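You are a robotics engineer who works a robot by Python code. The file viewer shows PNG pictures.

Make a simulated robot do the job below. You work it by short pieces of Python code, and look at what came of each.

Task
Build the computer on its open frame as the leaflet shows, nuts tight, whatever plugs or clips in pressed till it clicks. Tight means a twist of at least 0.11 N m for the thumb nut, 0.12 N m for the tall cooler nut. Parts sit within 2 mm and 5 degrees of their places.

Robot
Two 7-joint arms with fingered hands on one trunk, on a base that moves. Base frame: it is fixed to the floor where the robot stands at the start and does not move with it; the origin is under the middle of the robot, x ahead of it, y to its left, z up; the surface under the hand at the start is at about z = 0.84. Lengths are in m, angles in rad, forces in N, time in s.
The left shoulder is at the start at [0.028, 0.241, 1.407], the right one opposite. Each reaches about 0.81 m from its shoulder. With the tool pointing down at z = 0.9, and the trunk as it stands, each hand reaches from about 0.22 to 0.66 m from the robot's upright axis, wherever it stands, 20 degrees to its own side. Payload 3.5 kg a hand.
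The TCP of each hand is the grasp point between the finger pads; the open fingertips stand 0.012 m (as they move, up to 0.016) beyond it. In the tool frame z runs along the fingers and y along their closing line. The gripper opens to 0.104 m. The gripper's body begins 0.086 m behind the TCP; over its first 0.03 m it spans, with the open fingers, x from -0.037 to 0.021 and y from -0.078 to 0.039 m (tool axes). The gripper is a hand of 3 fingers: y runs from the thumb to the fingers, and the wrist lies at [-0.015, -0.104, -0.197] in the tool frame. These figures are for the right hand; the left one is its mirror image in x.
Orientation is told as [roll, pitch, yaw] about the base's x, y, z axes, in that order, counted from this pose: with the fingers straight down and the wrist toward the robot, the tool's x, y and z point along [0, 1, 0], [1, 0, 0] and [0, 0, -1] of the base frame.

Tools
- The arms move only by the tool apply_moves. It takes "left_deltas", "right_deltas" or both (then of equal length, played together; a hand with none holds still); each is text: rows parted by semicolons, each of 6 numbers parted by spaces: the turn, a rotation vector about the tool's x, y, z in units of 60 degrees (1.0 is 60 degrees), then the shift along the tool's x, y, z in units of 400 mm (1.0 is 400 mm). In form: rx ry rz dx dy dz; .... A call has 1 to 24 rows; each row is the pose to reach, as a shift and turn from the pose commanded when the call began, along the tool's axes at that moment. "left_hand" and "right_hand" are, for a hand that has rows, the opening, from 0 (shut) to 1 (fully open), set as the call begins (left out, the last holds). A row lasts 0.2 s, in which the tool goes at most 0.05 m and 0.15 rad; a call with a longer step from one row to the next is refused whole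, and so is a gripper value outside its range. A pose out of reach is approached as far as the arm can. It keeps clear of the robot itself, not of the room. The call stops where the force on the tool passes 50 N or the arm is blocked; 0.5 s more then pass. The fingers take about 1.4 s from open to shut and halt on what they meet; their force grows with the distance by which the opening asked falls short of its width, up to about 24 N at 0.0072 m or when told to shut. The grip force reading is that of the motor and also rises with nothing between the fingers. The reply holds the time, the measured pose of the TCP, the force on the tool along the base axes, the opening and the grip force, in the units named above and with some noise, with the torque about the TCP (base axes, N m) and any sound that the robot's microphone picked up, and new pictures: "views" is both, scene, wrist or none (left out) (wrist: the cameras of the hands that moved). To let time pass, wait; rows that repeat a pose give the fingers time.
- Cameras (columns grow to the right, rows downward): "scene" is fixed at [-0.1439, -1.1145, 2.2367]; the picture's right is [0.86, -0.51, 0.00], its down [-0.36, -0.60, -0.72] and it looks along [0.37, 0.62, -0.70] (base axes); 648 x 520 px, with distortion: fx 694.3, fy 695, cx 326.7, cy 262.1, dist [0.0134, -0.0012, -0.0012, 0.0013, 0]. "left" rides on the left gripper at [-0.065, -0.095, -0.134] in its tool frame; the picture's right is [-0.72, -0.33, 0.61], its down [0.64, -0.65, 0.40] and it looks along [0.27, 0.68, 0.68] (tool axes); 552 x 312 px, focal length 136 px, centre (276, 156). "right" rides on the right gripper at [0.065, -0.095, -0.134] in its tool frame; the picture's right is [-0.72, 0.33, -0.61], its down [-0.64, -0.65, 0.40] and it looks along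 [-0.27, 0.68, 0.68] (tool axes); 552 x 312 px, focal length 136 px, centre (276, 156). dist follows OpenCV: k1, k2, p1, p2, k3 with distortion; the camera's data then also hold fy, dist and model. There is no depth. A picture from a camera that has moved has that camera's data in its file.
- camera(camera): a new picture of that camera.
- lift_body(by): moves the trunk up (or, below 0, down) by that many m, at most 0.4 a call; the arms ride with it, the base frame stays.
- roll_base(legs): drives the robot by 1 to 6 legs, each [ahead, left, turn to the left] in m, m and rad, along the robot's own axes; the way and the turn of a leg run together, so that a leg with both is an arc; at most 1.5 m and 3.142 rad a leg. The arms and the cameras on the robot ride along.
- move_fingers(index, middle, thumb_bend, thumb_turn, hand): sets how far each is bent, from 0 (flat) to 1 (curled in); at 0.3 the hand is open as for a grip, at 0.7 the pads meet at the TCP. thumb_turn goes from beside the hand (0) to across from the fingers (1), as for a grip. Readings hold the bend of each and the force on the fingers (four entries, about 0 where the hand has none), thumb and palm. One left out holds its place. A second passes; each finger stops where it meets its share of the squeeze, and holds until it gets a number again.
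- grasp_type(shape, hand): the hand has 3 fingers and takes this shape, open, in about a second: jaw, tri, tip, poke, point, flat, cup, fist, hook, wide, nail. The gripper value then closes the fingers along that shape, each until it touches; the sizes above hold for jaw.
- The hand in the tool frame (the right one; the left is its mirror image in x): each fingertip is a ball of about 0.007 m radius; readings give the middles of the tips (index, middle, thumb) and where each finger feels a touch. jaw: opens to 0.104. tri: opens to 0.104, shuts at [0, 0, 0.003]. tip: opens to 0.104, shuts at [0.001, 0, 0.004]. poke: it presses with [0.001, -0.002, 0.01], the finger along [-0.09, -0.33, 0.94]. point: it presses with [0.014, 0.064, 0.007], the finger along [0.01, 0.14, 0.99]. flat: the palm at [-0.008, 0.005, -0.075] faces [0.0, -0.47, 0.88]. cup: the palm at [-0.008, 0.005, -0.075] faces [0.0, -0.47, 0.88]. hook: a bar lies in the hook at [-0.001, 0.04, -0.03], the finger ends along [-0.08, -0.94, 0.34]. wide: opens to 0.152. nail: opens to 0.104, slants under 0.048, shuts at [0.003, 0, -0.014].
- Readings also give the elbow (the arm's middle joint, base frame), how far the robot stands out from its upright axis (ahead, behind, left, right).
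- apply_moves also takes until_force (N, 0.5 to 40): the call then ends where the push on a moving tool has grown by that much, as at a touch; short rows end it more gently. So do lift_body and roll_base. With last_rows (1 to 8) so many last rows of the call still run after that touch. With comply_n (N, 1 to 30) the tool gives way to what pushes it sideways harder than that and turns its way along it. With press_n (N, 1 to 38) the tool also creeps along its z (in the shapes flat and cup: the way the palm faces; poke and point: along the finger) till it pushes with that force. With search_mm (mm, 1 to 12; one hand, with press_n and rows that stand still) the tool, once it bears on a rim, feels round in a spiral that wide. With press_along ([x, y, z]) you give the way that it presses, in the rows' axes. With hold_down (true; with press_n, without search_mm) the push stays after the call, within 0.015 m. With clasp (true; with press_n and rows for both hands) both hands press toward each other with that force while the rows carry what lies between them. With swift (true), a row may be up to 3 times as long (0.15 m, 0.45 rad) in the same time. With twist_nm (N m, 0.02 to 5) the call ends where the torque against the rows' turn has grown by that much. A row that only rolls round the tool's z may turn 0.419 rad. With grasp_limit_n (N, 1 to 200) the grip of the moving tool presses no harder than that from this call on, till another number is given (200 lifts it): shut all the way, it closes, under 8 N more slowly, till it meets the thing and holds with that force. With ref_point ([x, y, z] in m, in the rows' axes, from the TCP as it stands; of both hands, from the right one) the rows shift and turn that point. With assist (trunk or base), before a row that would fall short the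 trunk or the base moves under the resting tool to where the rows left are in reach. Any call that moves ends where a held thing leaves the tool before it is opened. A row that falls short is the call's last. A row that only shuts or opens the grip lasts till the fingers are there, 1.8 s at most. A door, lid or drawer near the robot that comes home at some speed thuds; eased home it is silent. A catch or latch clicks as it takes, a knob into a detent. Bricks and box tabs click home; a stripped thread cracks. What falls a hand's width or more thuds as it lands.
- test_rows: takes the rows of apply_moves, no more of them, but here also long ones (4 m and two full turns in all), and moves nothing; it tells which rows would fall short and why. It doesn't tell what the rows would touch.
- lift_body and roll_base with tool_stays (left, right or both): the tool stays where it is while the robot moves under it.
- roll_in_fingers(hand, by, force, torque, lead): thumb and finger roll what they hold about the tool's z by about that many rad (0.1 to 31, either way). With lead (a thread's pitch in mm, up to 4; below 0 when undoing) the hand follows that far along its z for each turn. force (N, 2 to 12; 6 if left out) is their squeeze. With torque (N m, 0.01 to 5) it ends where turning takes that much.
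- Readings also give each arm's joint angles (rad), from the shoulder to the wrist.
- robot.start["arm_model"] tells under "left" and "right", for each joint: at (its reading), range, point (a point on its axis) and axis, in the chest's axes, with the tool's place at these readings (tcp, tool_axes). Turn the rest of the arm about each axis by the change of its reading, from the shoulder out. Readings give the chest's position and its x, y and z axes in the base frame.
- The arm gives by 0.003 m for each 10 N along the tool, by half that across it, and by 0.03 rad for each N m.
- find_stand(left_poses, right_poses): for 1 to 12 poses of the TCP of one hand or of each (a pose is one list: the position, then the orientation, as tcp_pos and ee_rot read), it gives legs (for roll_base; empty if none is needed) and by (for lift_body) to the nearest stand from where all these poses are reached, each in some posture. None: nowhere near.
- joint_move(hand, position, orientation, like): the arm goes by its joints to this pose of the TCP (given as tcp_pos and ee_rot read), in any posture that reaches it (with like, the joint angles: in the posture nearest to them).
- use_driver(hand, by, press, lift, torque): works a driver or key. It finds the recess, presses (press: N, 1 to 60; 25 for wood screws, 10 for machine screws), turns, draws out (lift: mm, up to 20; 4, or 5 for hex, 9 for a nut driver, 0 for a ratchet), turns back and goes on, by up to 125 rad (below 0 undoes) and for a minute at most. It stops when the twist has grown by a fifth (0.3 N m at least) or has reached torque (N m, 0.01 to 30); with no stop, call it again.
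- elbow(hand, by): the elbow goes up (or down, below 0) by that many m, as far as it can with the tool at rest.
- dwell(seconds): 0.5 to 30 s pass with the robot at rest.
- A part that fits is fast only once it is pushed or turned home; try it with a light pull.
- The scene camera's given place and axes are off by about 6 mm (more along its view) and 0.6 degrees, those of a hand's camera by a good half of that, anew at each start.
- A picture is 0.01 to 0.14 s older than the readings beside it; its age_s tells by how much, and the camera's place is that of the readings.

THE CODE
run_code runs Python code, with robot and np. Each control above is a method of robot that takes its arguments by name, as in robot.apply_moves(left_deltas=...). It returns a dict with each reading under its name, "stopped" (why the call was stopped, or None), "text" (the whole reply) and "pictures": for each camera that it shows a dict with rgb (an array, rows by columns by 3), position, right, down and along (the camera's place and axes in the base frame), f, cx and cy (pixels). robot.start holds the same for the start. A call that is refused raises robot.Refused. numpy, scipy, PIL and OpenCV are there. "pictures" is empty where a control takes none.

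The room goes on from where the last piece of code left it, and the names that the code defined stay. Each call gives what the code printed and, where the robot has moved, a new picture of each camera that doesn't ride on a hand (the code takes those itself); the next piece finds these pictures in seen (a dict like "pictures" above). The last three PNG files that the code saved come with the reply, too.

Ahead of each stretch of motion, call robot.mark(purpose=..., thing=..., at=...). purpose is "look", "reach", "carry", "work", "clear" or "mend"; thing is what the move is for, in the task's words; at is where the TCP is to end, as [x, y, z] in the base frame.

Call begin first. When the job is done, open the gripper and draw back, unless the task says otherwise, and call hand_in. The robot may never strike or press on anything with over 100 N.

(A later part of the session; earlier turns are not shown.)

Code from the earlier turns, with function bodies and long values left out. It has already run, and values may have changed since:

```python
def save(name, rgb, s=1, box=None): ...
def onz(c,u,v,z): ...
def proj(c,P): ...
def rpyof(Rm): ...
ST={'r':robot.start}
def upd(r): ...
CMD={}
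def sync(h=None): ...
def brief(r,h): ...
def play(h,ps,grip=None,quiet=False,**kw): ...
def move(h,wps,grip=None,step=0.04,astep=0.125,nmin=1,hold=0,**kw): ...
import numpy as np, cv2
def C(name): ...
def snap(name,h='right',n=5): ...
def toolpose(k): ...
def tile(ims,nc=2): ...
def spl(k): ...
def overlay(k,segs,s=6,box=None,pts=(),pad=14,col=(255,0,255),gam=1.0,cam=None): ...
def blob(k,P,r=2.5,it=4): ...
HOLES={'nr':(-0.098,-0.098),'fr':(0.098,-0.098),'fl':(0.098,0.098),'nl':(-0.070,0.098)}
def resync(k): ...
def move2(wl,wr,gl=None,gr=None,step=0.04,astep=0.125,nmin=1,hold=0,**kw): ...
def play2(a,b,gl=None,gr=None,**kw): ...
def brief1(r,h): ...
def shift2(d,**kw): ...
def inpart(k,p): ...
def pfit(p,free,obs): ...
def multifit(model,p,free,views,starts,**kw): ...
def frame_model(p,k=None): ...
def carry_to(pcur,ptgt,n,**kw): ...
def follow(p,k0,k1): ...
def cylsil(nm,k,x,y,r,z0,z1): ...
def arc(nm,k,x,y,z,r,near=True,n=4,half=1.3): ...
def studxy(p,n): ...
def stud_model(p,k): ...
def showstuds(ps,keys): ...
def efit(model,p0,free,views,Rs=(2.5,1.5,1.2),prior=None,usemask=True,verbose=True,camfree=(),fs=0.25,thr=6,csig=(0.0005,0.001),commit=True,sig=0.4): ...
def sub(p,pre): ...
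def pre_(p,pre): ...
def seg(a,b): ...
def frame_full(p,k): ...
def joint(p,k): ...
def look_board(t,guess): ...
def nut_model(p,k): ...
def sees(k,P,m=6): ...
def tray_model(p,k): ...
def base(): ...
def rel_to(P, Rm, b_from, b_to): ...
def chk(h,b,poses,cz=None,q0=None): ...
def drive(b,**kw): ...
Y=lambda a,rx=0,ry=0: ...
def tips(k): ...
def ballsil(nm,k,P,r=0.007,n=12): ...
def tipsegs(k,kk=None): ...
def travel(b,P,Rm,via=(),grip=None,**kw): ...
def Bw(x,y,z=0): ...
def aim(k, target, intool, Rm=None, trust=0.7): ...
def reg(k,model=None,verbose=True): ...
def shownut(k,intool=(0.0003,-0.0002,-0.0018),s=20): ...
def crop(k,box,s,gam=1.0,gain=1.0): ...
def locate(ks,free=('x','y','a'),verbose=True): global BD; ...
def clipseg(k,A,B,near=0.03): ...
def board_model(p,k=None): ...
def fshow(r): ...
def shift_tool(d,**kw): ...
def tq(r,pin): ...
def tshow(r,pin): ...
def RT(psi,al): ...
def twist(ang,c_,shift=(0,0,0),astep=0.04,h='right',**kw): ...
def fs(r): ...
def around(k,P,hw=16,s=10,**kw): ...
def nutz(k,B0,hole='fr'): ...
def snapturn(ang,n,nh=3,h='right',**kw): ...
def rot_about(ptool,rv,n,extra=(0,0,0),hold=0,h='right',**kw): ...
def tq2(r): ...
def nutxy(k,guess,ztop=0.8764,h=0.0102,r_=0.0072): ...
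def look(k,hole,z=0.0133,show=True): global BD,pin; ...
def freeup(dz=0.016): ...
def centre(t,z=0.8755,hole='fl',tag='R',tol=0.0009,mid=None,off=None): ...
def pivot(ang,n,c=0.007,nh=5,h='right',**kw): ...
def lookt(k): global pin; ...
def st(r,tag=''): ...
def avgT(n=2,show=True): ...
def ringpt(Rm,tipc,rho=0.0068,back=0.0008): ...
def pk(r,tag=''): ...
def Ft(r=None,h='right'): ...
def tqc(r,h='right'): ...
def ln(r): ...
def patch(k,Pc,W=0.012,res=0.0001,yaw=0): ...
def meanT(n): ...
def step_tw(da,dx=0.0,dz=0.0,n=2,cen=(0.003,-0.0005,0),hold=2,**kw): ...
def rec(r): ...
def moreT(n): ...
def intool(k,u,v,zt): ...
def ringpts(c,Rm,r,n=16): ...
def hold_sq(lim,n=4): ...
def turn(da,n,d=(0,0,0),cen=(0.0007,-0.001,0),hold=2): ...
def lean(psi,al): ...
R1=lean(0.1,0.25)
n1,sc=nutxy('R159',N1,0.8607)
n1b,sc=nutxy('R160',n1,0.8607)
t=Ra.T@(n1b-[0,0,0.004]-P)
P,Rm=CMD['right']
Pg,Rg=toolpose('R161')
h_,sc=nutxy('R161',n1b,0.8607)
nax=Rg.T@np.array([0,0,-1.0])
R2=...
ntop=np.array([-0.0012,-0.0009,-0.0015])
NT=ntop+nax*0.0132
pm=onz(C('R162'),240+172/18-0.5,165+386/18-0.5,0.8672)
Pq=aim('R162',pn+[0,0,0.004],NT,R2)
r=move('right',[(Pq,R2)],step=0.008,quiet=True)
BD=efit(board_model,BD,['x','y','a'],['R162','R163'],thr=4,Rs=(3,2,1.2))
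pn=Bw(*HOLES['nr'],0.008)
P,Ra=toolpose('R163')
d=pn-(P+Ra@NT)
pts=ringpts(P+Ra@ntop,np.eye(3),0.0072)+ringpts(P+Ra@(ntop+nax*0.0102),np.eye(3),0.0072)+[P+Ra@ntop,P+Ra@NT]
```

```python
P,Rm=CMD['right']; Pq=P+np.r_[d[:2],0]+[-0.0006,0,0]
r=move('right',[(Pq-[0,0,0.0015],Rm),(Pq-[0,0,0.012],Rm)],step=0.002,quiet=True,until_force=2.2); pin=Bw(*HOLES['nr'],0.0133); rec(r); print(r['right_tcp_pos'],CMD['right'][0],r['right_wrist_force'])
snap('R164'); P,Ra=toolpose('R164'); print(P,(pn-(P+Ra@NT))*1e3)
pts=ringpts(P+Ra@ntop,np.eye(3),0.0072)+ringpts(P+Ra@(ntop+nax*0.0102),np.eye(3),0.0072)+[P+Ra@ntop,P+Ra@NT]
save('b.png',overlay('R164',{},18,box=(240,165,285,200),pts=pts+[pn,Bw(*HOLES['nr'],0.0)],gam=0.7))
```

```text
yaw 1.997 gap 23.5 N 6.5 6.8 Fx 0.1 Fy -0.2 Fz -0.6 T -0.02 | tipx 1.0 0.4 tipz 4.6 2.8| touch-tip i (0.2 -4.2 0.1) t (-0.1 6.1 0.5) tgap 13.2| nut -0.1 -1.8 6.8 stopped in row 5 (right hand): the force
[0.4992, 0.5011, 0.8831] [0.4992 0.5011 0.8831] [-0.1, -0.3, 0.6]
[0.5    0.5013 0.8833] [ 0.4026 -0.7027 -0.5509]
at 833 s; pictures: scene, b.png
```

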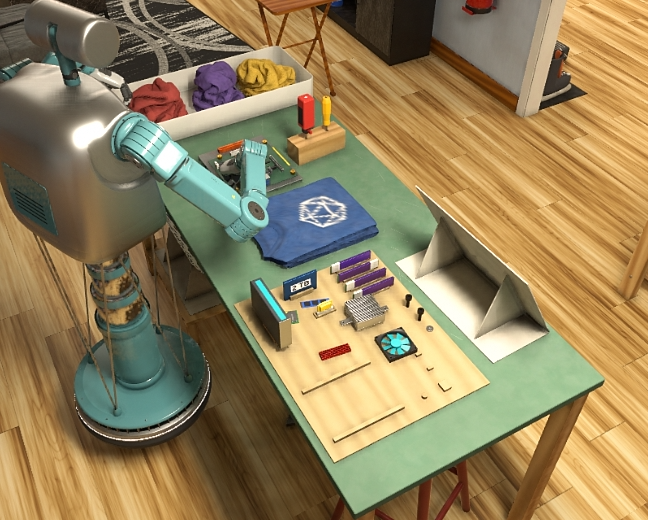

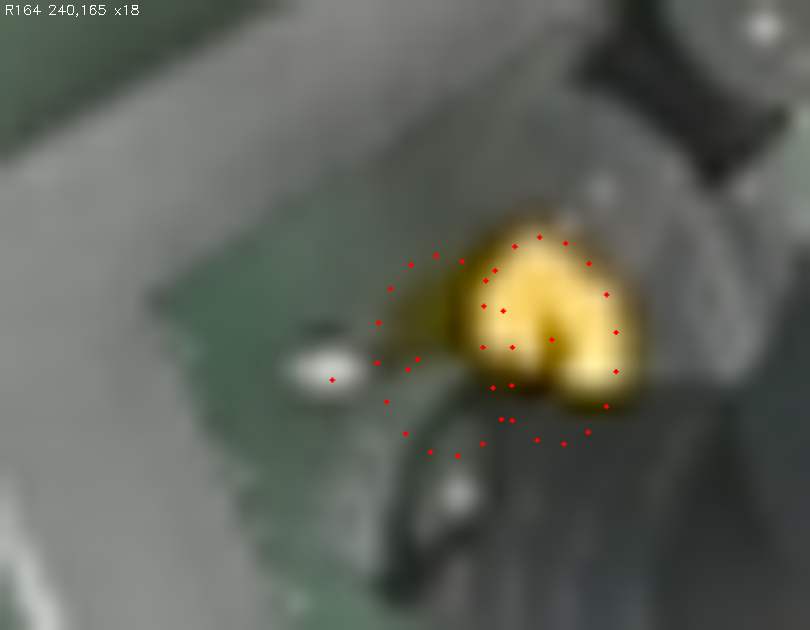

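```python
P,Rm=CMD['right']
r=move('right',[(P-[0,0,0.008],Rm)],step=0.0015,quiet=True,until_force=2.5); rec(r); print(r['right_tcp_pos'],CMD['right'][0],r['right_wrist_force'])
snap('R165'); P,Ra=toolpose('R165'); print(P,(pn-(P+Ra@NT))*1e3)
pts=ringpts(P+Ra@ntop,np.eye(3),0.0072)+ringpts(P+Ra@(ntop+nax*0.0102),np.eye(3),0.0072)+[P+Ra@ntop,P+Ra@NT]
save('b.png',overlay('R165',{},18,box=(240,165,285,200),pts=pts+[pn,Bw(*HOLES['nr'],0.0)],gam=0.7))
```

```text
yaw 1.997 gap 24.1 N 6.8 6.8 Fx 0.5 Fy -0.0 Fz -1.8 T 0.00 | tipx 1.0 0.3 tipz 4.6 1.6| touch-tip i (0.1 -3.1 0.5) t (0.6 6.1 1.5) tgap 14.9| nut -1.8 -2.6 2.5 stopped in row 6 (right hand): the force
[0.4983, 0.5016, 0.8785] [0.4983 0.5016 0.8785] [-0.8, -0.4, 1.6]
[0.4987 0.5012 0.8786] [ 1.7564 -0.5313  4.1214]
at 835 s; pictures: scene, b.png
```

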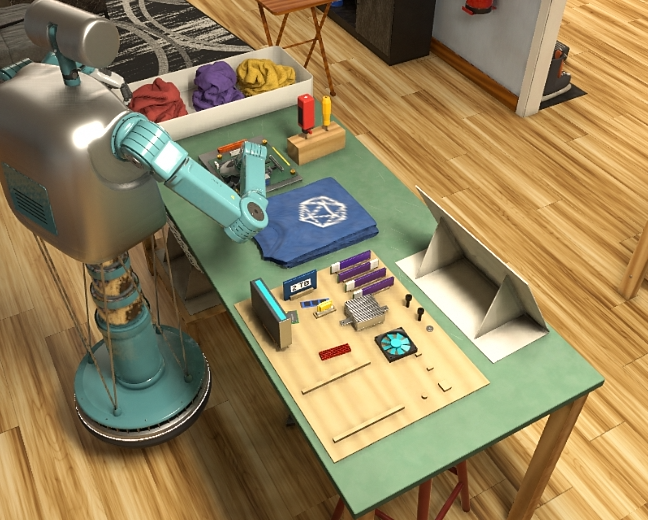

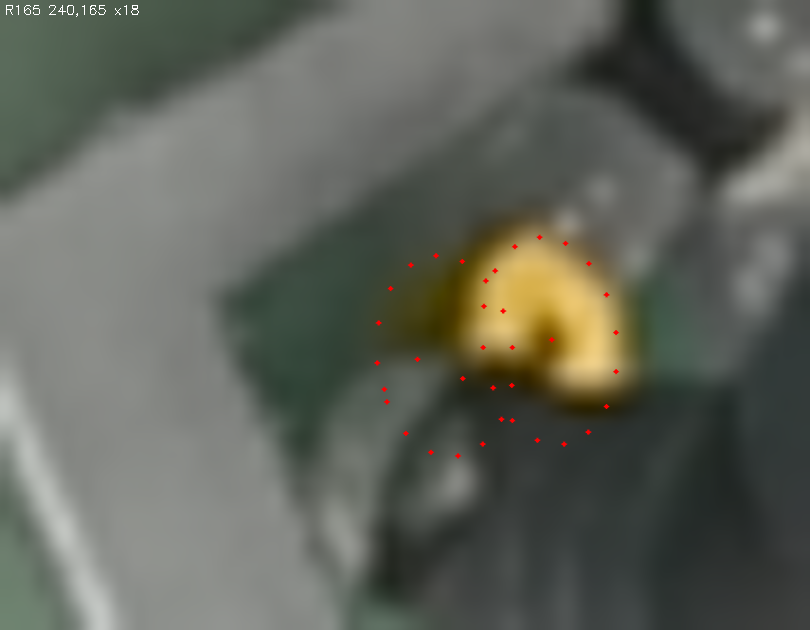

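```python
P,Rm=CMD['right']
robot.mark(purpose='work',thing='thumb nut',at=[0.501,0.50,0.877])
r=play('right',[(P,Rm)]*1,grip=0.19,quiet=True); print(r['right_gripper_width'],r['right_finger forces'])
snap('R166'); Pa,Ra=toolpose('R166'); g=Bw(*HOLES['nr'],0.0150); h_,sc=nutxy('R166',g,g[2]); print(h_,sc,g)
Rm=Y(2.05); Pq=aim('R166',np.r_[(h_[:2]+g[:2])/2,0.8768],np.array([0.0008,-0.0003,0]),Rm,trust=0.4)
r=move('right',[(Pq,Rm)],astep=0.06,quiet=True); print(r['right_finger forces'])
t=look('R167','nr',z=0.015)
```

```text
0.0186 [0.1, 0.0, 0.0, 0.0, 0.0, 0.0]
[0.5009 0.5023 0.8783] 165.5409278352773 [0.5015 0.5002 0.8783]
[0.0, 0.1, 0.0, 0.0, 0.0, 0.0]
R167 board [0.5981 0.5994 0.0079] by board [ 2.8  0.1 -2.3] by hole [ 2.2  1.5 -2.3] (63) TCP [0.5035 0.5018 0.876 ] err [ 2.  -0.2 -0.9]
at 837 s; pictures: scene, a.png
```

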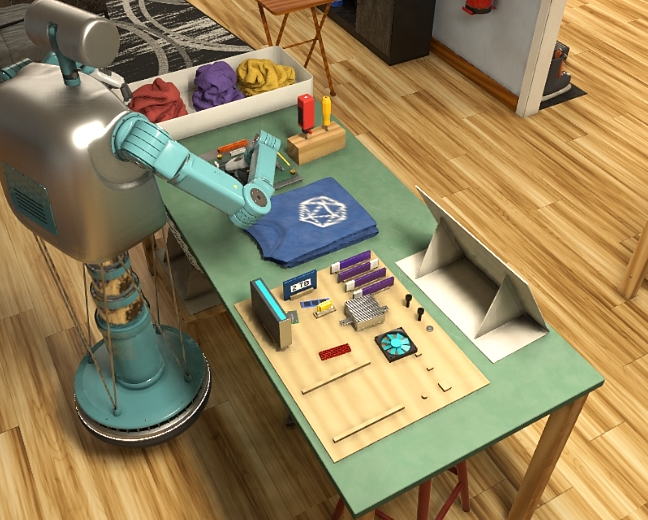

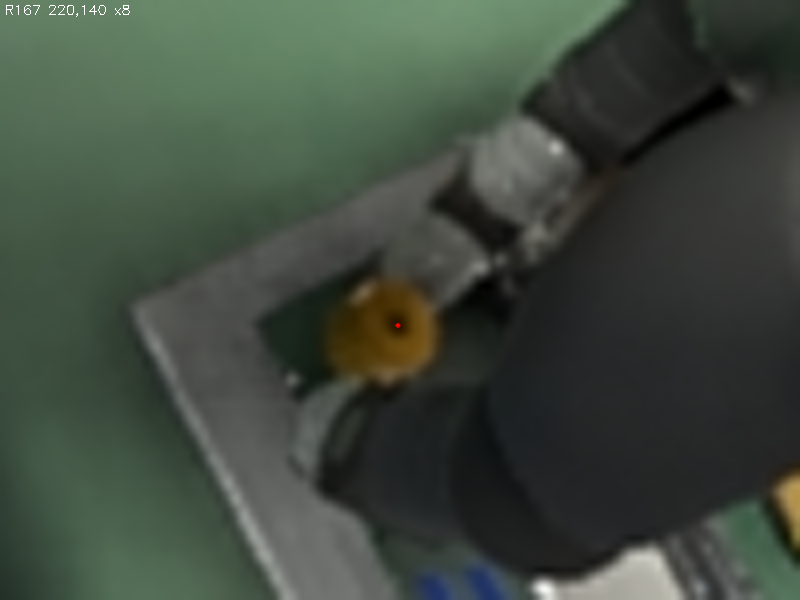

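```python
r=shift_tool([0.0015,0.0009,-0.0006],step=0.003,quiet=True); print(r['right_tcp_pos'])
r=upd(robot.roll_in_fingers(hand='right',by=19,force=10,lead=0.2)); brief(r,'right')
sync(); t=look('R168','nr')
```

```text
[0.5017, 0.5021, 0.8764]
t 889.8 stop: None | P [0.5018 0.502  0.876 ] rpy [ 0.001 -0.001  2.056] F [-0.3, 0.4, 0.1] T [-0.01, 0.0, 0.02] w 0.0162 gf 0.0 [0.1, 0.1, 0.0, 0.0, 0.1, 0.1]
    left_mean force : [-0.05, -0.03, -0.08]
    right_mean force : [0.2, 0.16, 0.06]
    fingers rolled : 18.954
    strokes : 25
R168 board [0.5991 0.5992 0.0111] by board [ 0.1 -1.4 -0.5] by hole [ 0.5  0.3 -0.5] (90) TCP [0.5016 0.5014 0.8761] err [-0.2 -0.6  0.1]
at 890 s; pictures: scene, a.png
```

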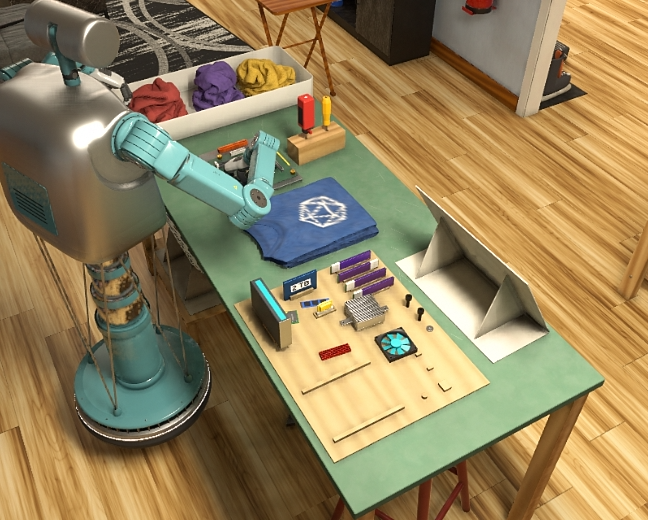

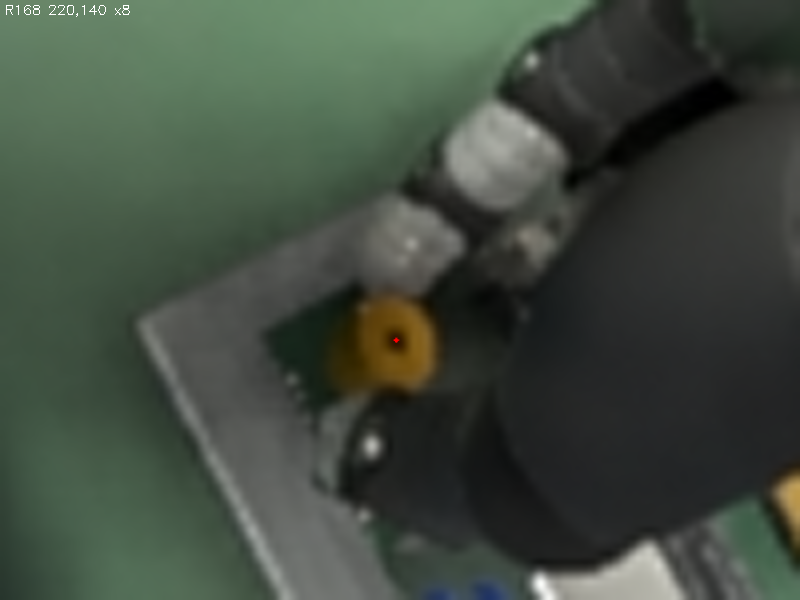

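```python
P,Rm=CMD['right']
r=move('right',[(P+Rm@np.array([-0.0002,0,0.0008]),Y(1.95))],astep=0.035,grip=0.18,quiet=True)
t=look('R169','nr',show=False)
if abs(t[0]-0.0005)<0.0009 and abs(t[1])<0.002 and -0.003<t[2]<0.0005:
    F,n,tp=hold_sq(13,6)
    if abs(F[0])<2.5 and ST['r']['right_finger forces'][0]>8:
        F,n,tp=turn(0.14,5,(0,0,0.0004))
```

```text
R169 board [0.6054 0.5994 0.0079] by board [-4.5 -3.5 -0.7] by hole [ 0.  -1.3 -0.7] (48) TCP [0.5027 0.5022 0.8758] err [0.7 0.1 0.6]
yaw 1.943 gap 22.1 N 11.6 11.2 Fx -2.2 Fy -0.2 Fz -0.4 T 0.04 | tipx 1.9 -2.5 tipz 4.5 3.3| touch-tip i (1.3 -4.3 -0.4) t (3.4 4.3 -0.1) tgap 13.7| nut 0.9 -1.7 -2.3 
yaw 1.805 gap 23.4 N 12.0 13.3 Fx -6.5 Fy -0.8 Fz 0.4 T 0.03 | tipx 1.1 -0.1 tipz 3.8 3.4| touch-tip i (0.2 -3.2 0.5) t (1.3 5.4 -0.2) tgap 14.8| nut 0.9 -1.3 -2.2
at 895 s; pictures: scene
```

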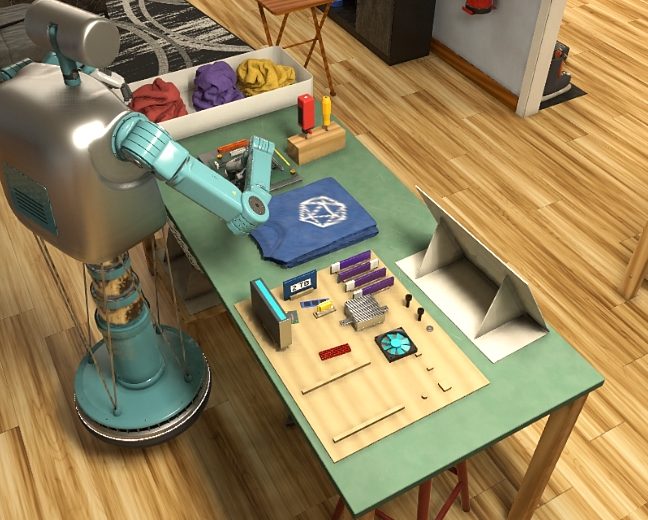

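```python
BD.update(x=0.5985,y=0.5994,a=0.010)
F,n,tp=turn(0.08,3,(-0.0028,0,0))
if abs(F[0])<3:
    F,n,tp=hold_sq(19,3); F,n,tp=turn(0.12,4,(F[0]*0.0004,0,0))
```

```text
yaw 1.729 gap 22.0 N 12.8 11.9 Fx -3.9 Fy -0.4 Fz -1.5 T 0.02 | tipx 1.1 2.3 tipz 3.8 3.5| touch-tip i (2.0 -3.2 0.5) t (1.4 4.0 -0.8) tgap 14.8| nut 2.3 -0.6 -1.8
at 896 s; pictures: scene
```

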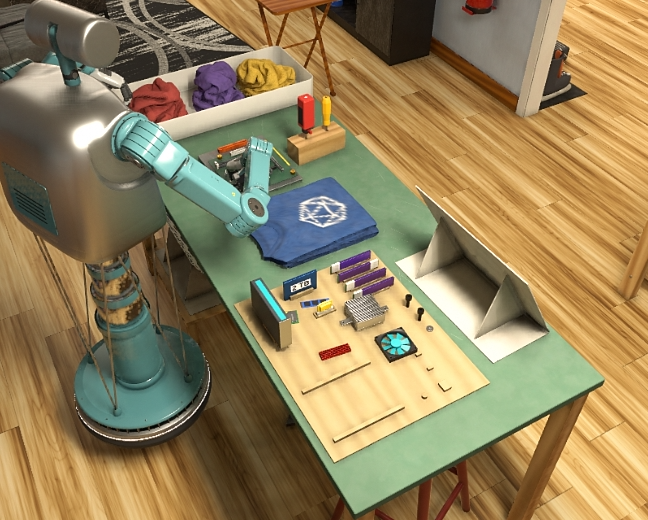

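```python
P,Rm=CMD['right']
r=play('right',[(P,Rm)]*1,grip=0.19,quiet=True); print(r['right_gripper_width'],r['right_finger forces'])
def nutlook(k,guess,show=True):
    global pin
    snap(k); P,Ra=toolpose(k); pin,sc=nutxy(k,np.array(guess),guess[2]); t=Ra.T@(pin-P)
    print(k,'nut in tool',(t*1e3).round(1),'(%d)'%sc,'world',pin.round(4),'TCP',P.round(4),'err',((P-CMD['right'][0])*1e3).round(1))
    if show: save('a.png',overlay(k,{},8,box=(220,140,320,215),pts=[pin]))
    return t
t=nutlook('R170',[0.5012,0.5016,0.8765])
Pq=P+Rm@np.array([t[0]-0.0007,t[1]+0.0003,t[2]+0.0015])
r=move('right',[(Pq,Y(2.17))],astep=0.1,quiet=True); print(r['right_finger forces'])
r=move('right',[(Pq,Y(2.05))],astep=0.035,quiet=True); print(r['right_finger forces'],r['right_fingertips'])
t=nutlook('R171',pin)
```

```text
0.0193 [0.5, 0.0, 0.1, 0.0, 0.0, 0.1]
R170 nut in tool [ 4.8  0.5 -1.1] (55) world [0.5012 0.5016 0.8765] TCP [0.506  0.5018 0.8754] err [ 1.  -0.8  0.6]
[2.4, 0.1, 0.0, 0.0, 0.1, 0.0]
[2.4, 0.1, 0.1, 0.1, 0.1, 0.0] [[0.0003, 0.0169, 0.0045], [-0.0076, -0.0023, -0.0558], [0.0026, -0.0173, 0.0023]]
R171 nut in tool [-0.8 -0.5 -1. ] (76) world [0.5013 0.5025 0.8765] TCP [0.5003 0.5026 0.8755] err [-0.5 -0.2  1.1]
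at 900 s; pictures: scene, a.png
```

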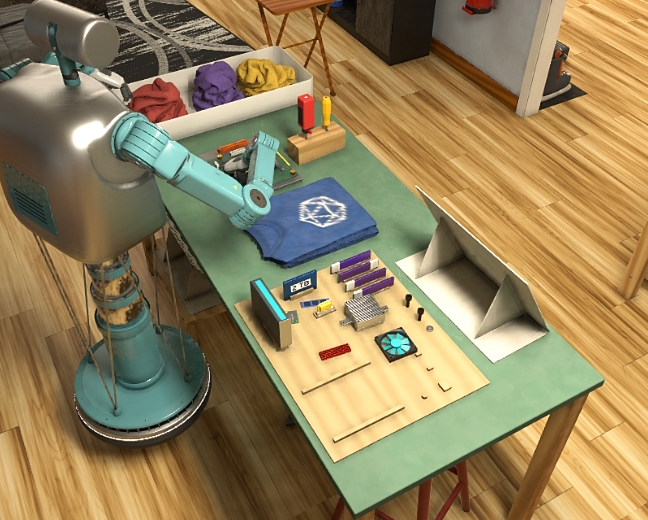

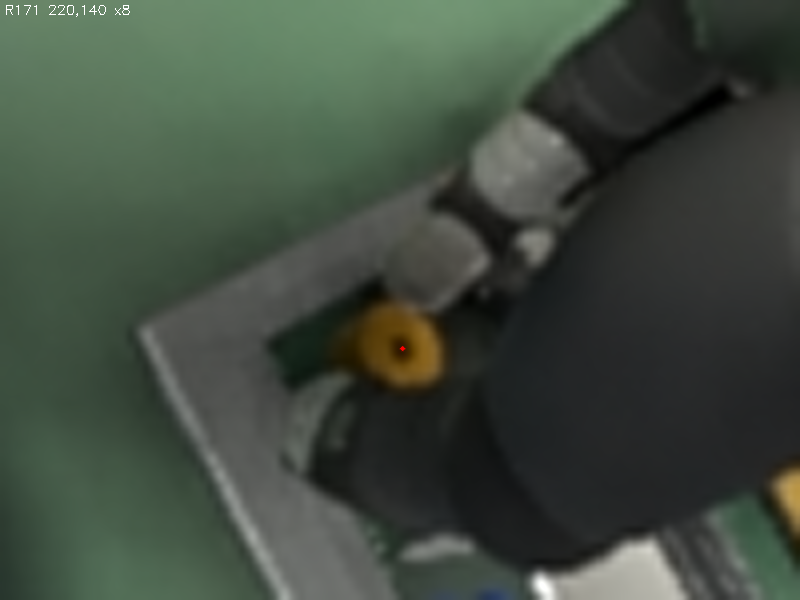

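```python
P,Rm=CMD['right']
r=move('right',[(P+Rm@np.array([-0.0013,0,-0.0012]),Y(1.97))],astep=0.03,quiet=True); print(r['right_finger forces'],r['right_fingertips'])
t=nutlook('R172',pin,show=False)
if abs(t[0]-0.0007)<0.001:
    F,n,tp=hold_sq(13,6)
    if abs(F[0])<2 and ST['r']['right_finger forces'][0]>8:
        F,n,tp=turn(0.12,4,(0,0,0.0002))
```

```text
[0.2, 0.0, 0.0, 0.1, 0.0, 0.0] [[-0.0007, 0.0164, 0.0042], [-0.0076, -0.0023, -0.0558], [0.0026, -0.0173, 0.0023]]
R172 nut in tool [ 0.4 -0.4 -0.4] (75) world [0.5013 0.502  0.8765] TCP [0.5015 0.5025 0.8761] err [-0.4 -0.9  0.5]
yaw 1.969 gap 23.4 N 11.7 13.0 Fx 0.6 Fy -0.8 Fz -0.5 T -0.03 | tipx 0.8 0.4 tipz 4.6 3.2| touch-tip i (0.4 -4.7 -0.1) t (-0.3 5.2 0.0) tgap 13.5| nut 0.9 -0.6 -0.5 
yaw 1.847 gap 23.4 N 11.9 12.6 Fx -0.1 Fy -0.9 Fz -0.4 T 0.04 | tipx 0.8 0.4 tipz 4.6 3.2| touch-tip i (-1.1 -4.7 -0.3) t (0.8 4.8 -0.7) tgap 14.0| nut 0.9 -0.4 -0.5
at 905 s; pictures: scene
```

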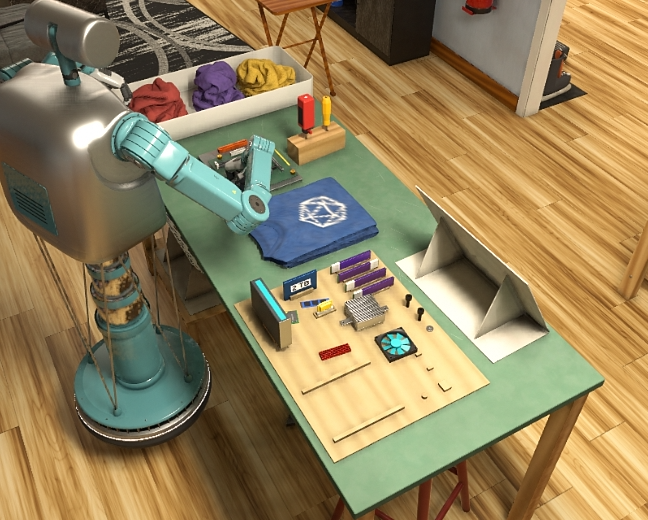

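```python
F,n,tp=hold_sq(19,3); F,n,tp=turn(0.1,3)
if abs(F[0])<2.5:
    F,n,tp=hold_sq(200,3); F,n,tp=turn(0.15,4); moreT(1); print(ST['r']['right_finger forces'])
```

```text
yaw 1.845 gap 23.1 N 17.5 18.1 Fx -0.8 Fy -0.5 Fz 0.0 T -0.02 | tipx 3.2 0.4 tipz 3.9 3.2| touch-tip i (0.0 -3.9 -0.5) t (0.8 4.6 -0.3) tgap 14.7| nut 0.7 -1.4 -1.9 
yaw 1.741 gap 22.6 N 17.8 19.2 Fx -1.9 Fy -1.3 Fz -0.4 T 0.03 | tipx 2.2 1.1 tipz 4.0 3.3| touch-tip i (-1.8 -4.4 0.1) t (1.1 4.5 -0.6) tgap 13.8| nut 0.5 -1.7 -2.0 
yaw 1.741 gap 22.1 N 21.9 23.6 Fx -2.1 Fy -1.6 Fz 0.1 T 0.01 | tipx 1.2 1.1 tipz 4.3 3.3| touch-tip i (-0.4 -3.7 -0.2) t (1.1 3.6 -0.5) tgap 14.9| nut 0.3 -1.5 -2.1 
yaw 1.596 gap 22.0 N 22.3 23.6 Fx -3.1 Fy -1.5 Fz 0.3 T 0.03 | tipx 1.2 2.1 tipz 4.3 3.2| touch-tip i (-0.6 -3.8 -0.6) t (0.0 4.5 -0.1) tgap 13.8| nut 0.5 -1.3 -2.0 
yaw 1.596 gap 22.0 N 22.4 23.5 Fx -2.6 Fy -1.7 Fz -0.0 T 0.03 | tipx 1.2 2.1 tipz 4.3 3.2| touch-tip i (0.1 -3.0 -0.5) t (0.2 4.0 -0.2) tgap 15.0| nut 0.4 -1.3 -2.0 
     T [0.03, 0.03] mean 0.030
[22.4, 0.0, 0.0, 0.1, 23.5, 0.0]
at 909 s; pictures: scene
```

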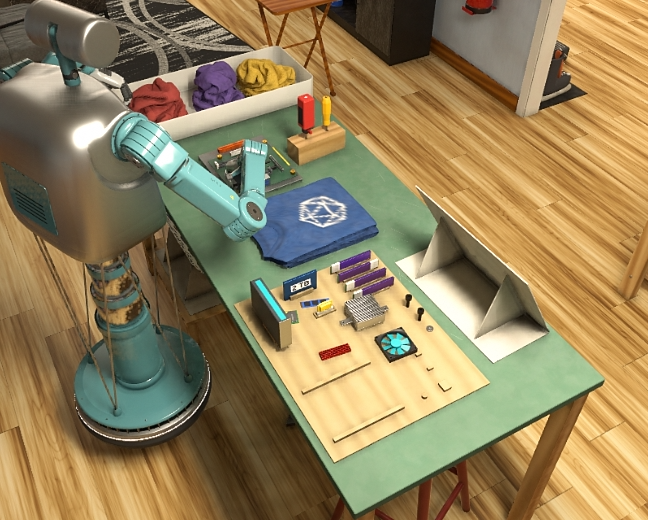

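```python
for i in range(4):
    F=Ft(); F,n,tp=turn(0.22,6,(np.clip(F[0]*0.0003,-0.001,0.001),np.clip(F[1]*0.0003,-0.001,0.001),0)); r=ST['r']
    if r['right_ft_torque'][2]>0.095 or abs(F[0])>4.5 or r['right_finger forces'][1]>0.5 or r['stopped']: break
print(r['right_finger forces']); moreT(1)
```

```text
yaw 1.375 gap 22.0 N 23.5 24.0 Fx -0.3 Fy -0.0 Fz 0.2 T 0.01 | tipx 1.2 1.8 tipz 4.3 3.4| touch-tip i (-0.5 -3.6 -0.9) t (-0.2 3.7 0.0) tgap 14.7| nut 2.1 -0.2 -1.5 
yaw 1.153 gap 21.8 N 23.3 23.6 Fx -0.3 Fy -0.0 Fz -0.3 T 0.03 | tipx 1.2 1.0 tipz 4.3 3.0| touch-tip i (0.4 -3.8 -0.7) t (0.6 4.6 -0.4) tgap 13.4| nut 2.3 -0.4 -1.4 
yaw 0.937 gap 21.8 N 23.7 23.7 Fx 0.2 Fy 0.3 Fz -0.2 T 0.04 | tipx 1.2 1.0 tipz 4.3 3.0| touch-tip i (-0.1 -4.0 0.0) t (-0.6 4.5 0.1) tgap 13.3| nut 2.1 0.7 -1.8 
yaw 0.716 gap 21.7 N 23.2 23.6 Fx 0.0 Fy -1.0 Fz 0.1 T 0.04 | tipx 1.2 -0.1 tipz 4.3 3.5| touch-tip i (-0.5 -3.8 0.3) t (1.7 3.9 -1.2) tgap 14.0| nut 2.5 0.5 -1.8 
[23.2, 0.1, 0.0, 0.1, 23.6, 0.0]
yaw 0.718 gap 21.7 N 23.2 23.6 Fx 0.1 Fy -0.4 Fz -0.1 T 0.03 | tipx 1.2 -0.1 tipz 4.3 3.5| touch-tip i (0.3 -4.2 0.2) t (1.3 3.7 -1.3) tgap 13.8| nut 2.5 0.5 -1.7 
     T [0.04, 0.03] mean 0.035
at 917 s; pictures: scene
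```

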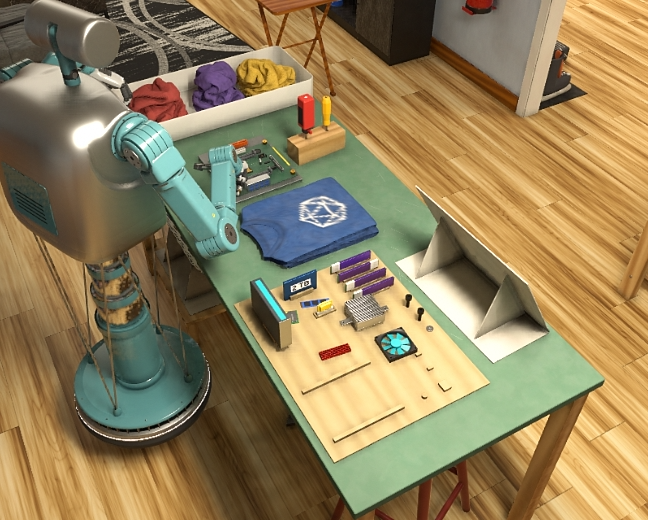

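```python
P,Rm=CMD['right']
r=play('right',[(P,Rm)]*1,grip=0.17,quiet=True); print(r['right_gripper_width'],r['right_finger forces'])
Pc=np.array([0.5019,0.5030,0.8762])
r=move('right',[(P+[0,0,0.006],Y(0.95)),(Pc+[0,0,0.006],Y(2.2))],grip=0.19,quiet=True); print(r['right_finger forces'],r['stopped'])
r=move('right',[(Pc,Y(2.12)),(Pc,Y(2.05))],astep=0.035,step=0.004,quiet=True); print(r['right_finger forces'],r['right_fingertips'])
t=nutlook('R173',pin)
```

```text
0.0174 [0.4, 0.0, 0.0, 0.1, 0.0, 0.0]
[0.0, 0.0, 0.0, 0.0, 0.1, 0.0] None
[0.1, 0.0, 0.0, 0.0, 0.0, 0.0] [[0.0005, 0.0167, 0.0037], [-0.0088, -0.0046, -0.0467], [0.0002, -0.0175, 0.0036]]
R173 nut in tool [-0.1 -0.3  0.2] (72) world [0.5018 0.5021 0.8765] TCP [0.5015 0.5023 0.8767] err [-0.4 -0.7  0.5]
at 923 s; pictures: scene, a.png
```

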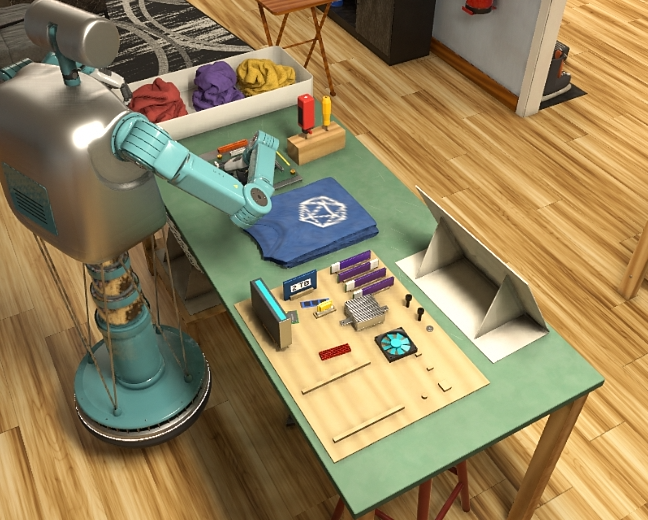

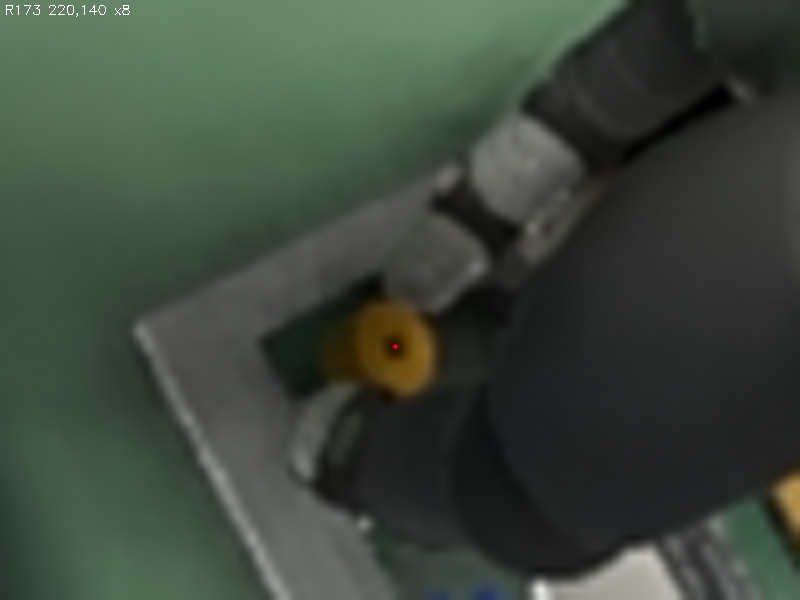

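```python
def wrench(maxturn,first=0.08,stepa=0.2,goal=0.135,cen=(0.0007,-0.001,0)):
    F,n,tp=hold_sq(13,6)
    if abs(F[0])>2.5 or ST['r']['right_finger forces'][0]<8: return 'check'
    F,n,tp=turn(first,3,(F[0]*0.0002,0,0.0002),cen); done=first
    if abs(F[0])>3: return 'side'
    F,n,tp=hold_sq(19,3); F,n,tp=turn(first,3,(F[0]*0.0002,0,0),cen); done+=first
    if abs(F[0])>3.5: return 'side'
    F,n,tp=hold_sq(200,3)
    return wrench_on(maxturn-done,stepa,goal,cen)
def wrench_on(maxturn,stepa=0.2,goal=0.135,cen=(0.0007,-0.001,0)):
    done=0
    while done<maxturn-0.02:
        F=Ft(); T=ST['r']['right_ft_torque'][2]
        if T>goal-0.01:
            T=moreT(2)
            if T>=goal: return 'tight'
        da=min(stepa if T<0.085 else 0.08,maxturn-done)
        F,n,tp=turn(da,max(3,int(da/0.035)),(np.clip(F[0]*0.0003,-0.001,0.001),np.clip(F[1]*0.0003,-0.001,0.001),0),cen); done+=da; r=ST['r']
        if abs(F[0])>4.5 or r['right_finger forces'][1]>0.5 or r['stopped'] or r['right_finger forces'][0]<10: return 'check'
    return 'end of stroke'
print(wrench(1.3))
```

```text
yaw 2.048 gap 23.8 N 11.0 11.8 Fx 0.3 Fy -0.6 Fz 0.1 T 0.01 | tipx 1.7 0.1 tipz 3.4 2.7| touch-tip i (-0.7 -3.9 1.2) t (1.6 5.4 1.1) tgap 14.5| nut -0.2 -0.6 -1.2 
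yaw 1.968 gap 23.8 N 11.5 11.8 Fx -0.3 Fy 0.1 Fz 0.4 T 0.01 | tipx 1.7 0.1 tipz 3.4 2.7| touch-tip i (-0.9 -4.1 1.1) t (0.5 4.9 0.5) tgap 14.8| nut -0.4 -0.4 -1.2 
yaw 1.968 gap 21.7 N 18.4 18.4 Fx -0.1 Fy -0.0 Fz -0.2 T 0.01 | tipx 2.9 0.1 tipz 3.6 3.2| touch-tip i (-1.4 -2.4 -0.1) t (0.7 4.3 0.4) tgap 15.0| nut -0.5 -0.5 -1.4 
yaw 1.888 gap 22.4 N 19.0 18.0 Fx -2.0 Fy 1.5 Fz -0.3 T 0.03 | tipx 0.8 1.3 tipz 3.5 2.8| touch-tip i (-0.2 -3.2 0.5) t (0.2 5.8 -0.2) tgap 13.4| nut -0.5 -0.1 -1.4 
yaw 1.888 gap 23.5 N 22.7 22.4 Fx -2.0 Fy 1.0 Fz 0.3 T 0.01 | tipx 0.3 1.3 tipz 3.7 2.8| touch-tip i (0.0 -4.4 0.8) t (-0.7 4.9 0.1) tgap 14.2| nut 0.3 0.4 -1.2 
yaw 1.684 gap 22.7 N 21.4 23.8 Fx 0.2 Fy -2.4 Fz -0.2 T 0.04 | tipx 1.0 3.0 tipz 4.6 3.2| touch-tip i (-0.5 -3.3 -1.2) t (-0.4 4.8 -0.4) tgap 14.8| nut 1.1 0.6 -1.1 
yaw 1.487 gap 22.9 N 21.8 22.6 Fx 0.4 Fy -0.8 Fz 0.0 T -0.02 | tipx 1.0 0.9 tipz 4.6 3.5| touch-tip i (-0.5 -3.6 -0.5) t (0.0 5.8 -0.1) tgap 13.5| nut 0.7 0.8 -1.0 
yaw 1.290 gap 22.8 N 23.0 22.1 Fx 3.2 Fy 0.2 Fz -0.1 T 0.01 | tipx 1.0 -1.3 tipz 4.6 3.5| touch-tip i (-1.1 -3.7 -0.3) t (1.6 5.3 -0.1) tgap 13.8| nut 0.3 0.1 -0.6 
yaw 1.089 gap 22.8 N 23.1 23.6 Fx -1.4 Fy -0.3 Fz 0.0 T -0.02 | tipx 1.6 -1.3 tipz 4.6 3.5| touch-tip i (-1.3 -4.5 -0.3) t (0.9 5.6 -0.8) tgap 12.7| nut 0.1 0.3 -0.4 
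yaw 0.881 gap 22.8 N 23.3 23.2 Fx -0.3 Fy 0.3 Fz -0.0 T 0.00 | tipx 1.6 -1.3 tipz 4.6 3.5| touch-tip i (-1.6 -3.7 -0.7) t (1.4 4.8 -1.0) tgap 14.3| nut 0.4 0.2 -0.4 
yaw 0.744 gap 21.7 N 22.6 22.0 Fx -1.5 Fy 0.5 Fz 1.4 T 0.00 | tipx 1.0 0.4 tipz 3.9 2.6| touch-tip i (-1.4 -2.8 0.2) t (-0.9 4.8 0.3) tgap 14.1| nut 0.7 0.2 -0.1 
end of stroke
at 938 s; pictures: scene
```

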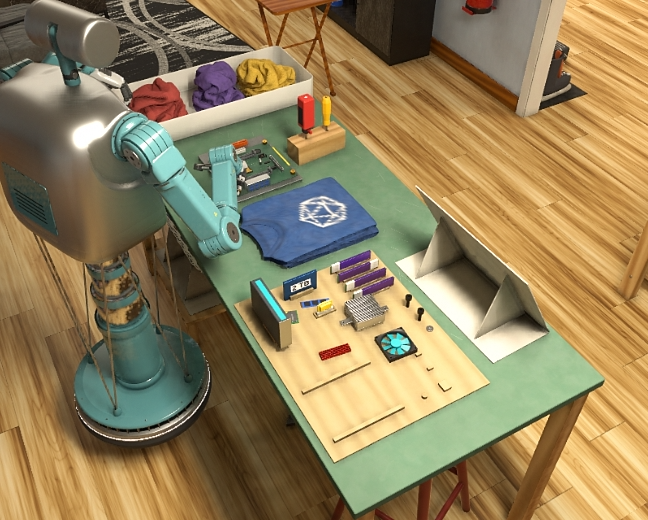

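```python
P,Rm=CMD['right']
r=play('right',[(P,Rm)]*1,grip=0.17,quiet=True); print(r['right_gripper_width'],r['right_finger forces'])
t=nutlook('R174',pin)
def holepix(k,g):
    p,sc=nutxy(k,np.array(g),g[2]); return np.ravel(proj(C(k),p))
import inspect
def tri2(obs):
    A=np.zeros((3,3)); b=np.zeros(3)
    for k,u in obs:
        c=C(k); o=np.array(c['position']); d=onz(c,u[0],u[1],o[2]-0.1)-o; d/=np.linalg.norm(d); M=np.eye(3)-np.outer(d,d); A+=M; b+=M@o
    return np.linalg.solve(A,b)
for ks in (['R173','R174'],['R171','R174'],['R168','R174']):
    print(ks,tri2([(k,holepix(k,[0.5015,0.502,0.8765])) for k in ks]))
BD=efit(board_model,BD,['x','y','a'],['R174'],thr=4,Rs=(3,2,1.2)); print(Bw(*HOLES['nr'],0.0133))
save('b.png',tile([crop('R174',(248,165,285,200),15,gam=0.7),crop('R158',(248,165,285,200),15,gam=0.7)]))
```

```text
0.0155 [0.0, 0.0, 0.0, 0.0, 0.1, 0.0]
R174 nut in tool [-0.1 -0.7 -0.2] (76) world [0.5016 0.5005 0.8765] TCP [0.502  0.5011 0.8764] err [-0.8 -0.4  0.4]
['R173', 'R174'] [0.5014 0.5009 0.877 ]
['R171', 'R174'] [0.5009 0.5008 0.8777]
['R168', 'R174'] [0.5011 0.5008 0.8772]
n 143 med px 0.142 x=0.5985(0.1) y=0.5993(0.2) a=0.0106(1.6)
[0.5015 0.5002 0.8766]
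at 940 s; pictures: scene, a.png, b.png
```

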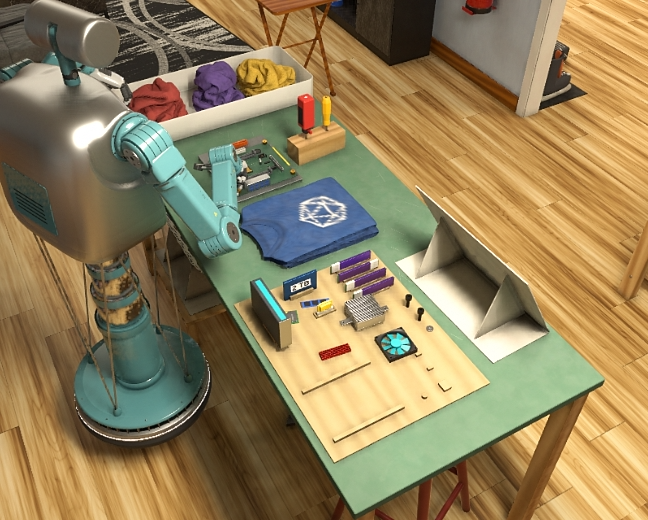

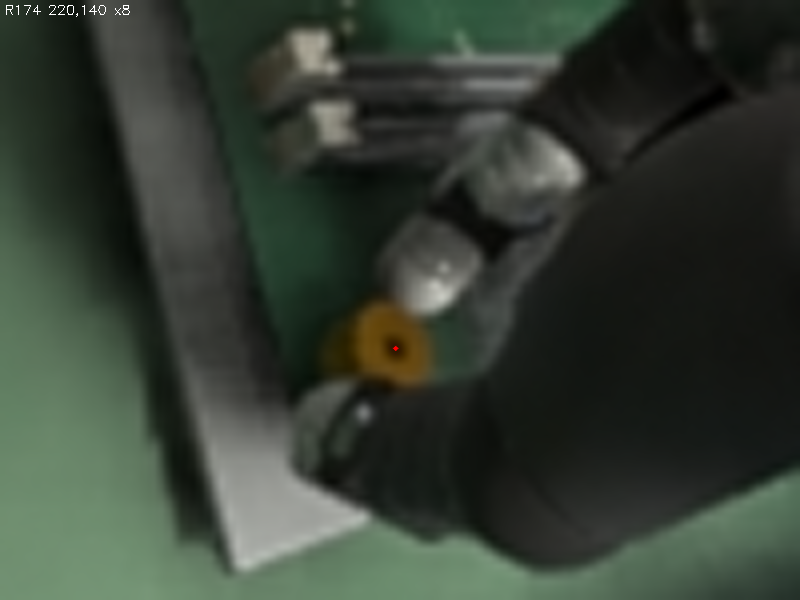

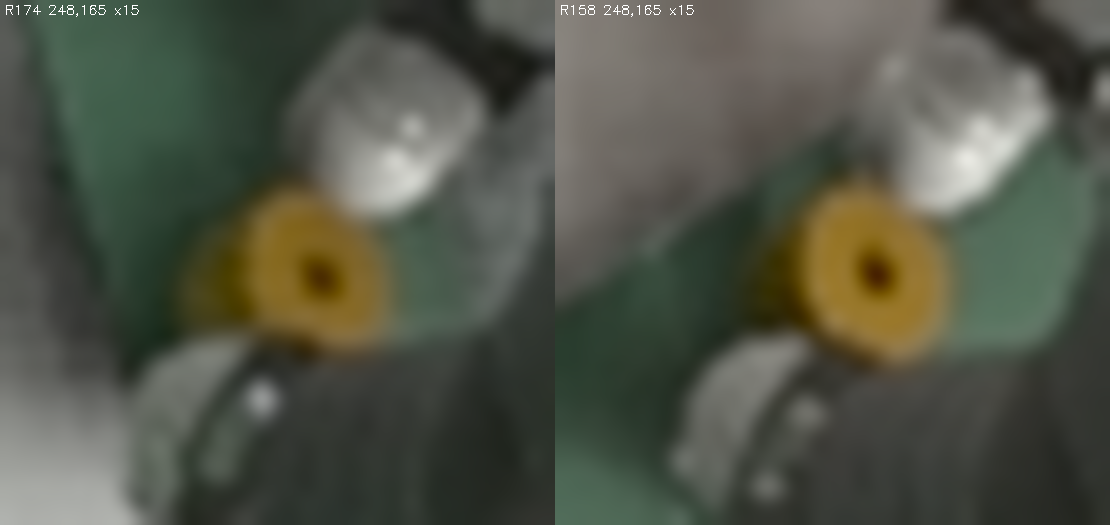

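```python
P,Rm=CMD['right']; Pc=np.array([0.5011,0.5016,0.8764])
r=move('right',[(P+[0,0,0.006],Y(0.97)),(Pc+[0,0,0.006],Y(2.1)),(Pc,Y(2.15))],grip=0.19,quiet=True); print(r['right_finger forces'],r['stopped'])
t=nutlook('R175',[0.5013,0.5009,0.8772],show=False)
if abs(t[0]-0.0006)>0.0009 or abs(t[1])>0.0015 or abs(t[2]+0.0005)>0.0012:
    r=shift_tool([t[0]-0.0006,t[1],t[2]+0.0005],quiet=True); t=nutlook('R176',[0.5013,0.5009,0.8772],show=False)
r=upd(robot.roll_in_fingers(hand='right',by=8,force=10,lead=0.4,torque=0.04)); brief(r,'right'); sync()
t=nutlook('R177',[0.5013,0.5009,0.8765])
```

```text
[0.0, 0.0, 0.0, 0.0, 0.1, 0.1] None
R175 nut in tool [ 0.2 -0.2 -0.5] (93) world [0.5006 0.5018 0.8772] TCP [0.5006 0.502  0.8767] err [-0.5  0.4  0.3]
t 958.0 stop: the twist at the wrist rose to the torque asked for | P [0.5005 0.5019 0.8763] rpy [-0.003  0.001  2.145] F [0.6, 0.2, -0.4] T [0.0, 0.0, 0.01] w 0.0176 gf 0.1 [0.0, 0.1, 0.0, 0.1, 0.1, 0.0]
    left_mean force : [-0.13, 0.11, -0.18]
    right_mean force : [-0.03, -0.05, 0.02]
    fingers rolled : 4.538
    strokes : 6
R177 nut in tool [ 0.3  0.2 -0.7] (91) world [0.5004 0.5014 0.8765] TCP [0.5008 0.5014 0.8758] err [ 0.3 -0.5 -0.5]
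at 958 s; pictures: scene, a.png
```

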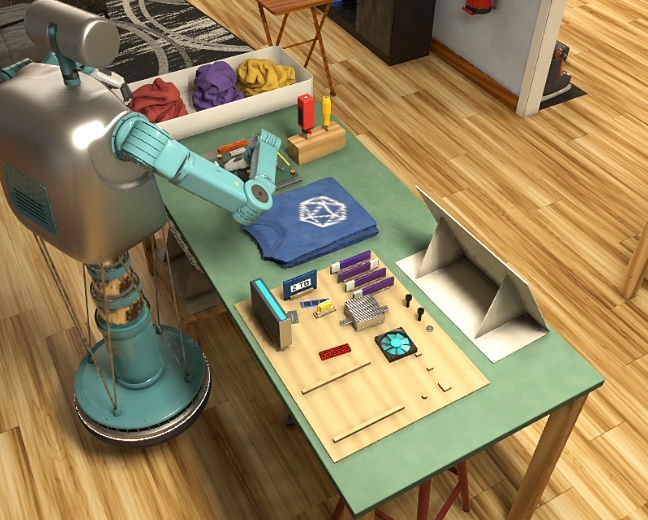

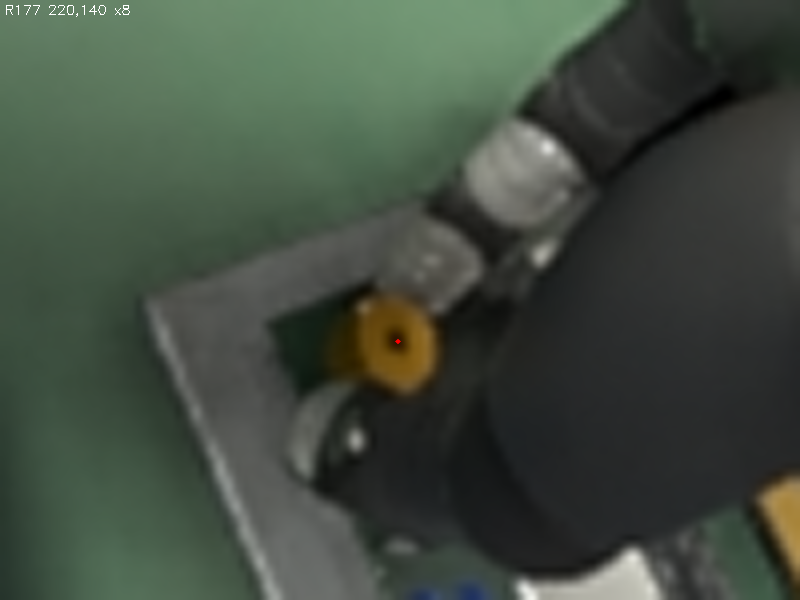

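```python
P,Rm=CMD['right']
r=move('right',[(P+Rm@np.array([-0.0003,0.0003,-0.0002]),Y(2.04))],astep=0.035,quiet=True); print(r['right_finger forces'],r['right_fingertips'])
t=nutlook('R178',pin,show=False)
if abs(t[0]-0.0004)>0.0009:
    P,Rm=CMD['right']; r=move('right',[(P+Rm@np.array([t[0]-0.0004,t[1],0]),Y(1.97))],astep=0.03,quiet=True); t=nutlook('R179',pin,show=False)
if abs(t[0]-0.0004)<=0.001: print(wrench(CMD['right'][1][1,1]*0+rpyof(CMD['right'][1])[2]-0.72))
```

```text
[0.0, 0.1, 0.1, 0.0, 0.0, 0.1] [[-0.0009, 0.016, 0.0044], [-0.0088, -0.0031, -0.0468], [0.0004, -0.0168, 0.0036]]
R178 nut in tool [-0.3 -0.7 -1.5] (70) world [0.5006 0.5003 0.8765] TCP [0.5    0.5008 0.875 ] err [-0.6 -1.5 -1.5]
yaw 2.038 gap 23.2 N 8.1 7.4 Fx 1.4 Fy -0.0 Fz -0.1 T 0.03 | tipx 0.8 0.2 tipz 3.4 3.9| touch-tip i (-0.1 -2.9 0.1) t (-1.2 4.5 -0.6) tgap 15.9| nut -0.9 -0.3 -1.1 
yaw 1.963 gap 22.0 N 10.1 9.9 Fx 1.8 Fy -0.3 Fz 0.0 T -0.02 | tipx 1.0 0.2 tipz 4.2 3.9| touch-tip i (-1.1 -4.0 -0.4) t (-1.0 4.0 -1.3) tgap 14.0| nut -0.6 -0.6 -1.2 
yaw 1.958 gap 21.0 N 16.7 17.1 Fx 3.3 Fy -1.4 Fz -0.1 T -0.01 | tipx 2.8 -0.2 tipz 4.0 2.7| touch-tip i (-1.4 -2.9 -0.3) t (-1.1 6.5 -0.1) tgap 11.9| nut -2.1 -1.3 -0.7 
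yaw 1.882 gap 20.0 N 17.9 17.2 Fx 3.9 Fy -0.6 Fz -0.1 T 0.04 | tipx 4.0 -0.2 tipz 4.1 2.7| touch-tip i (-3.7 -1.9 -0.3) t (-1.0 6.3 0.6) tgap 11.9| nut -2.5 -0.8 -0.5 
side
at 965 s; pictures: scene
```

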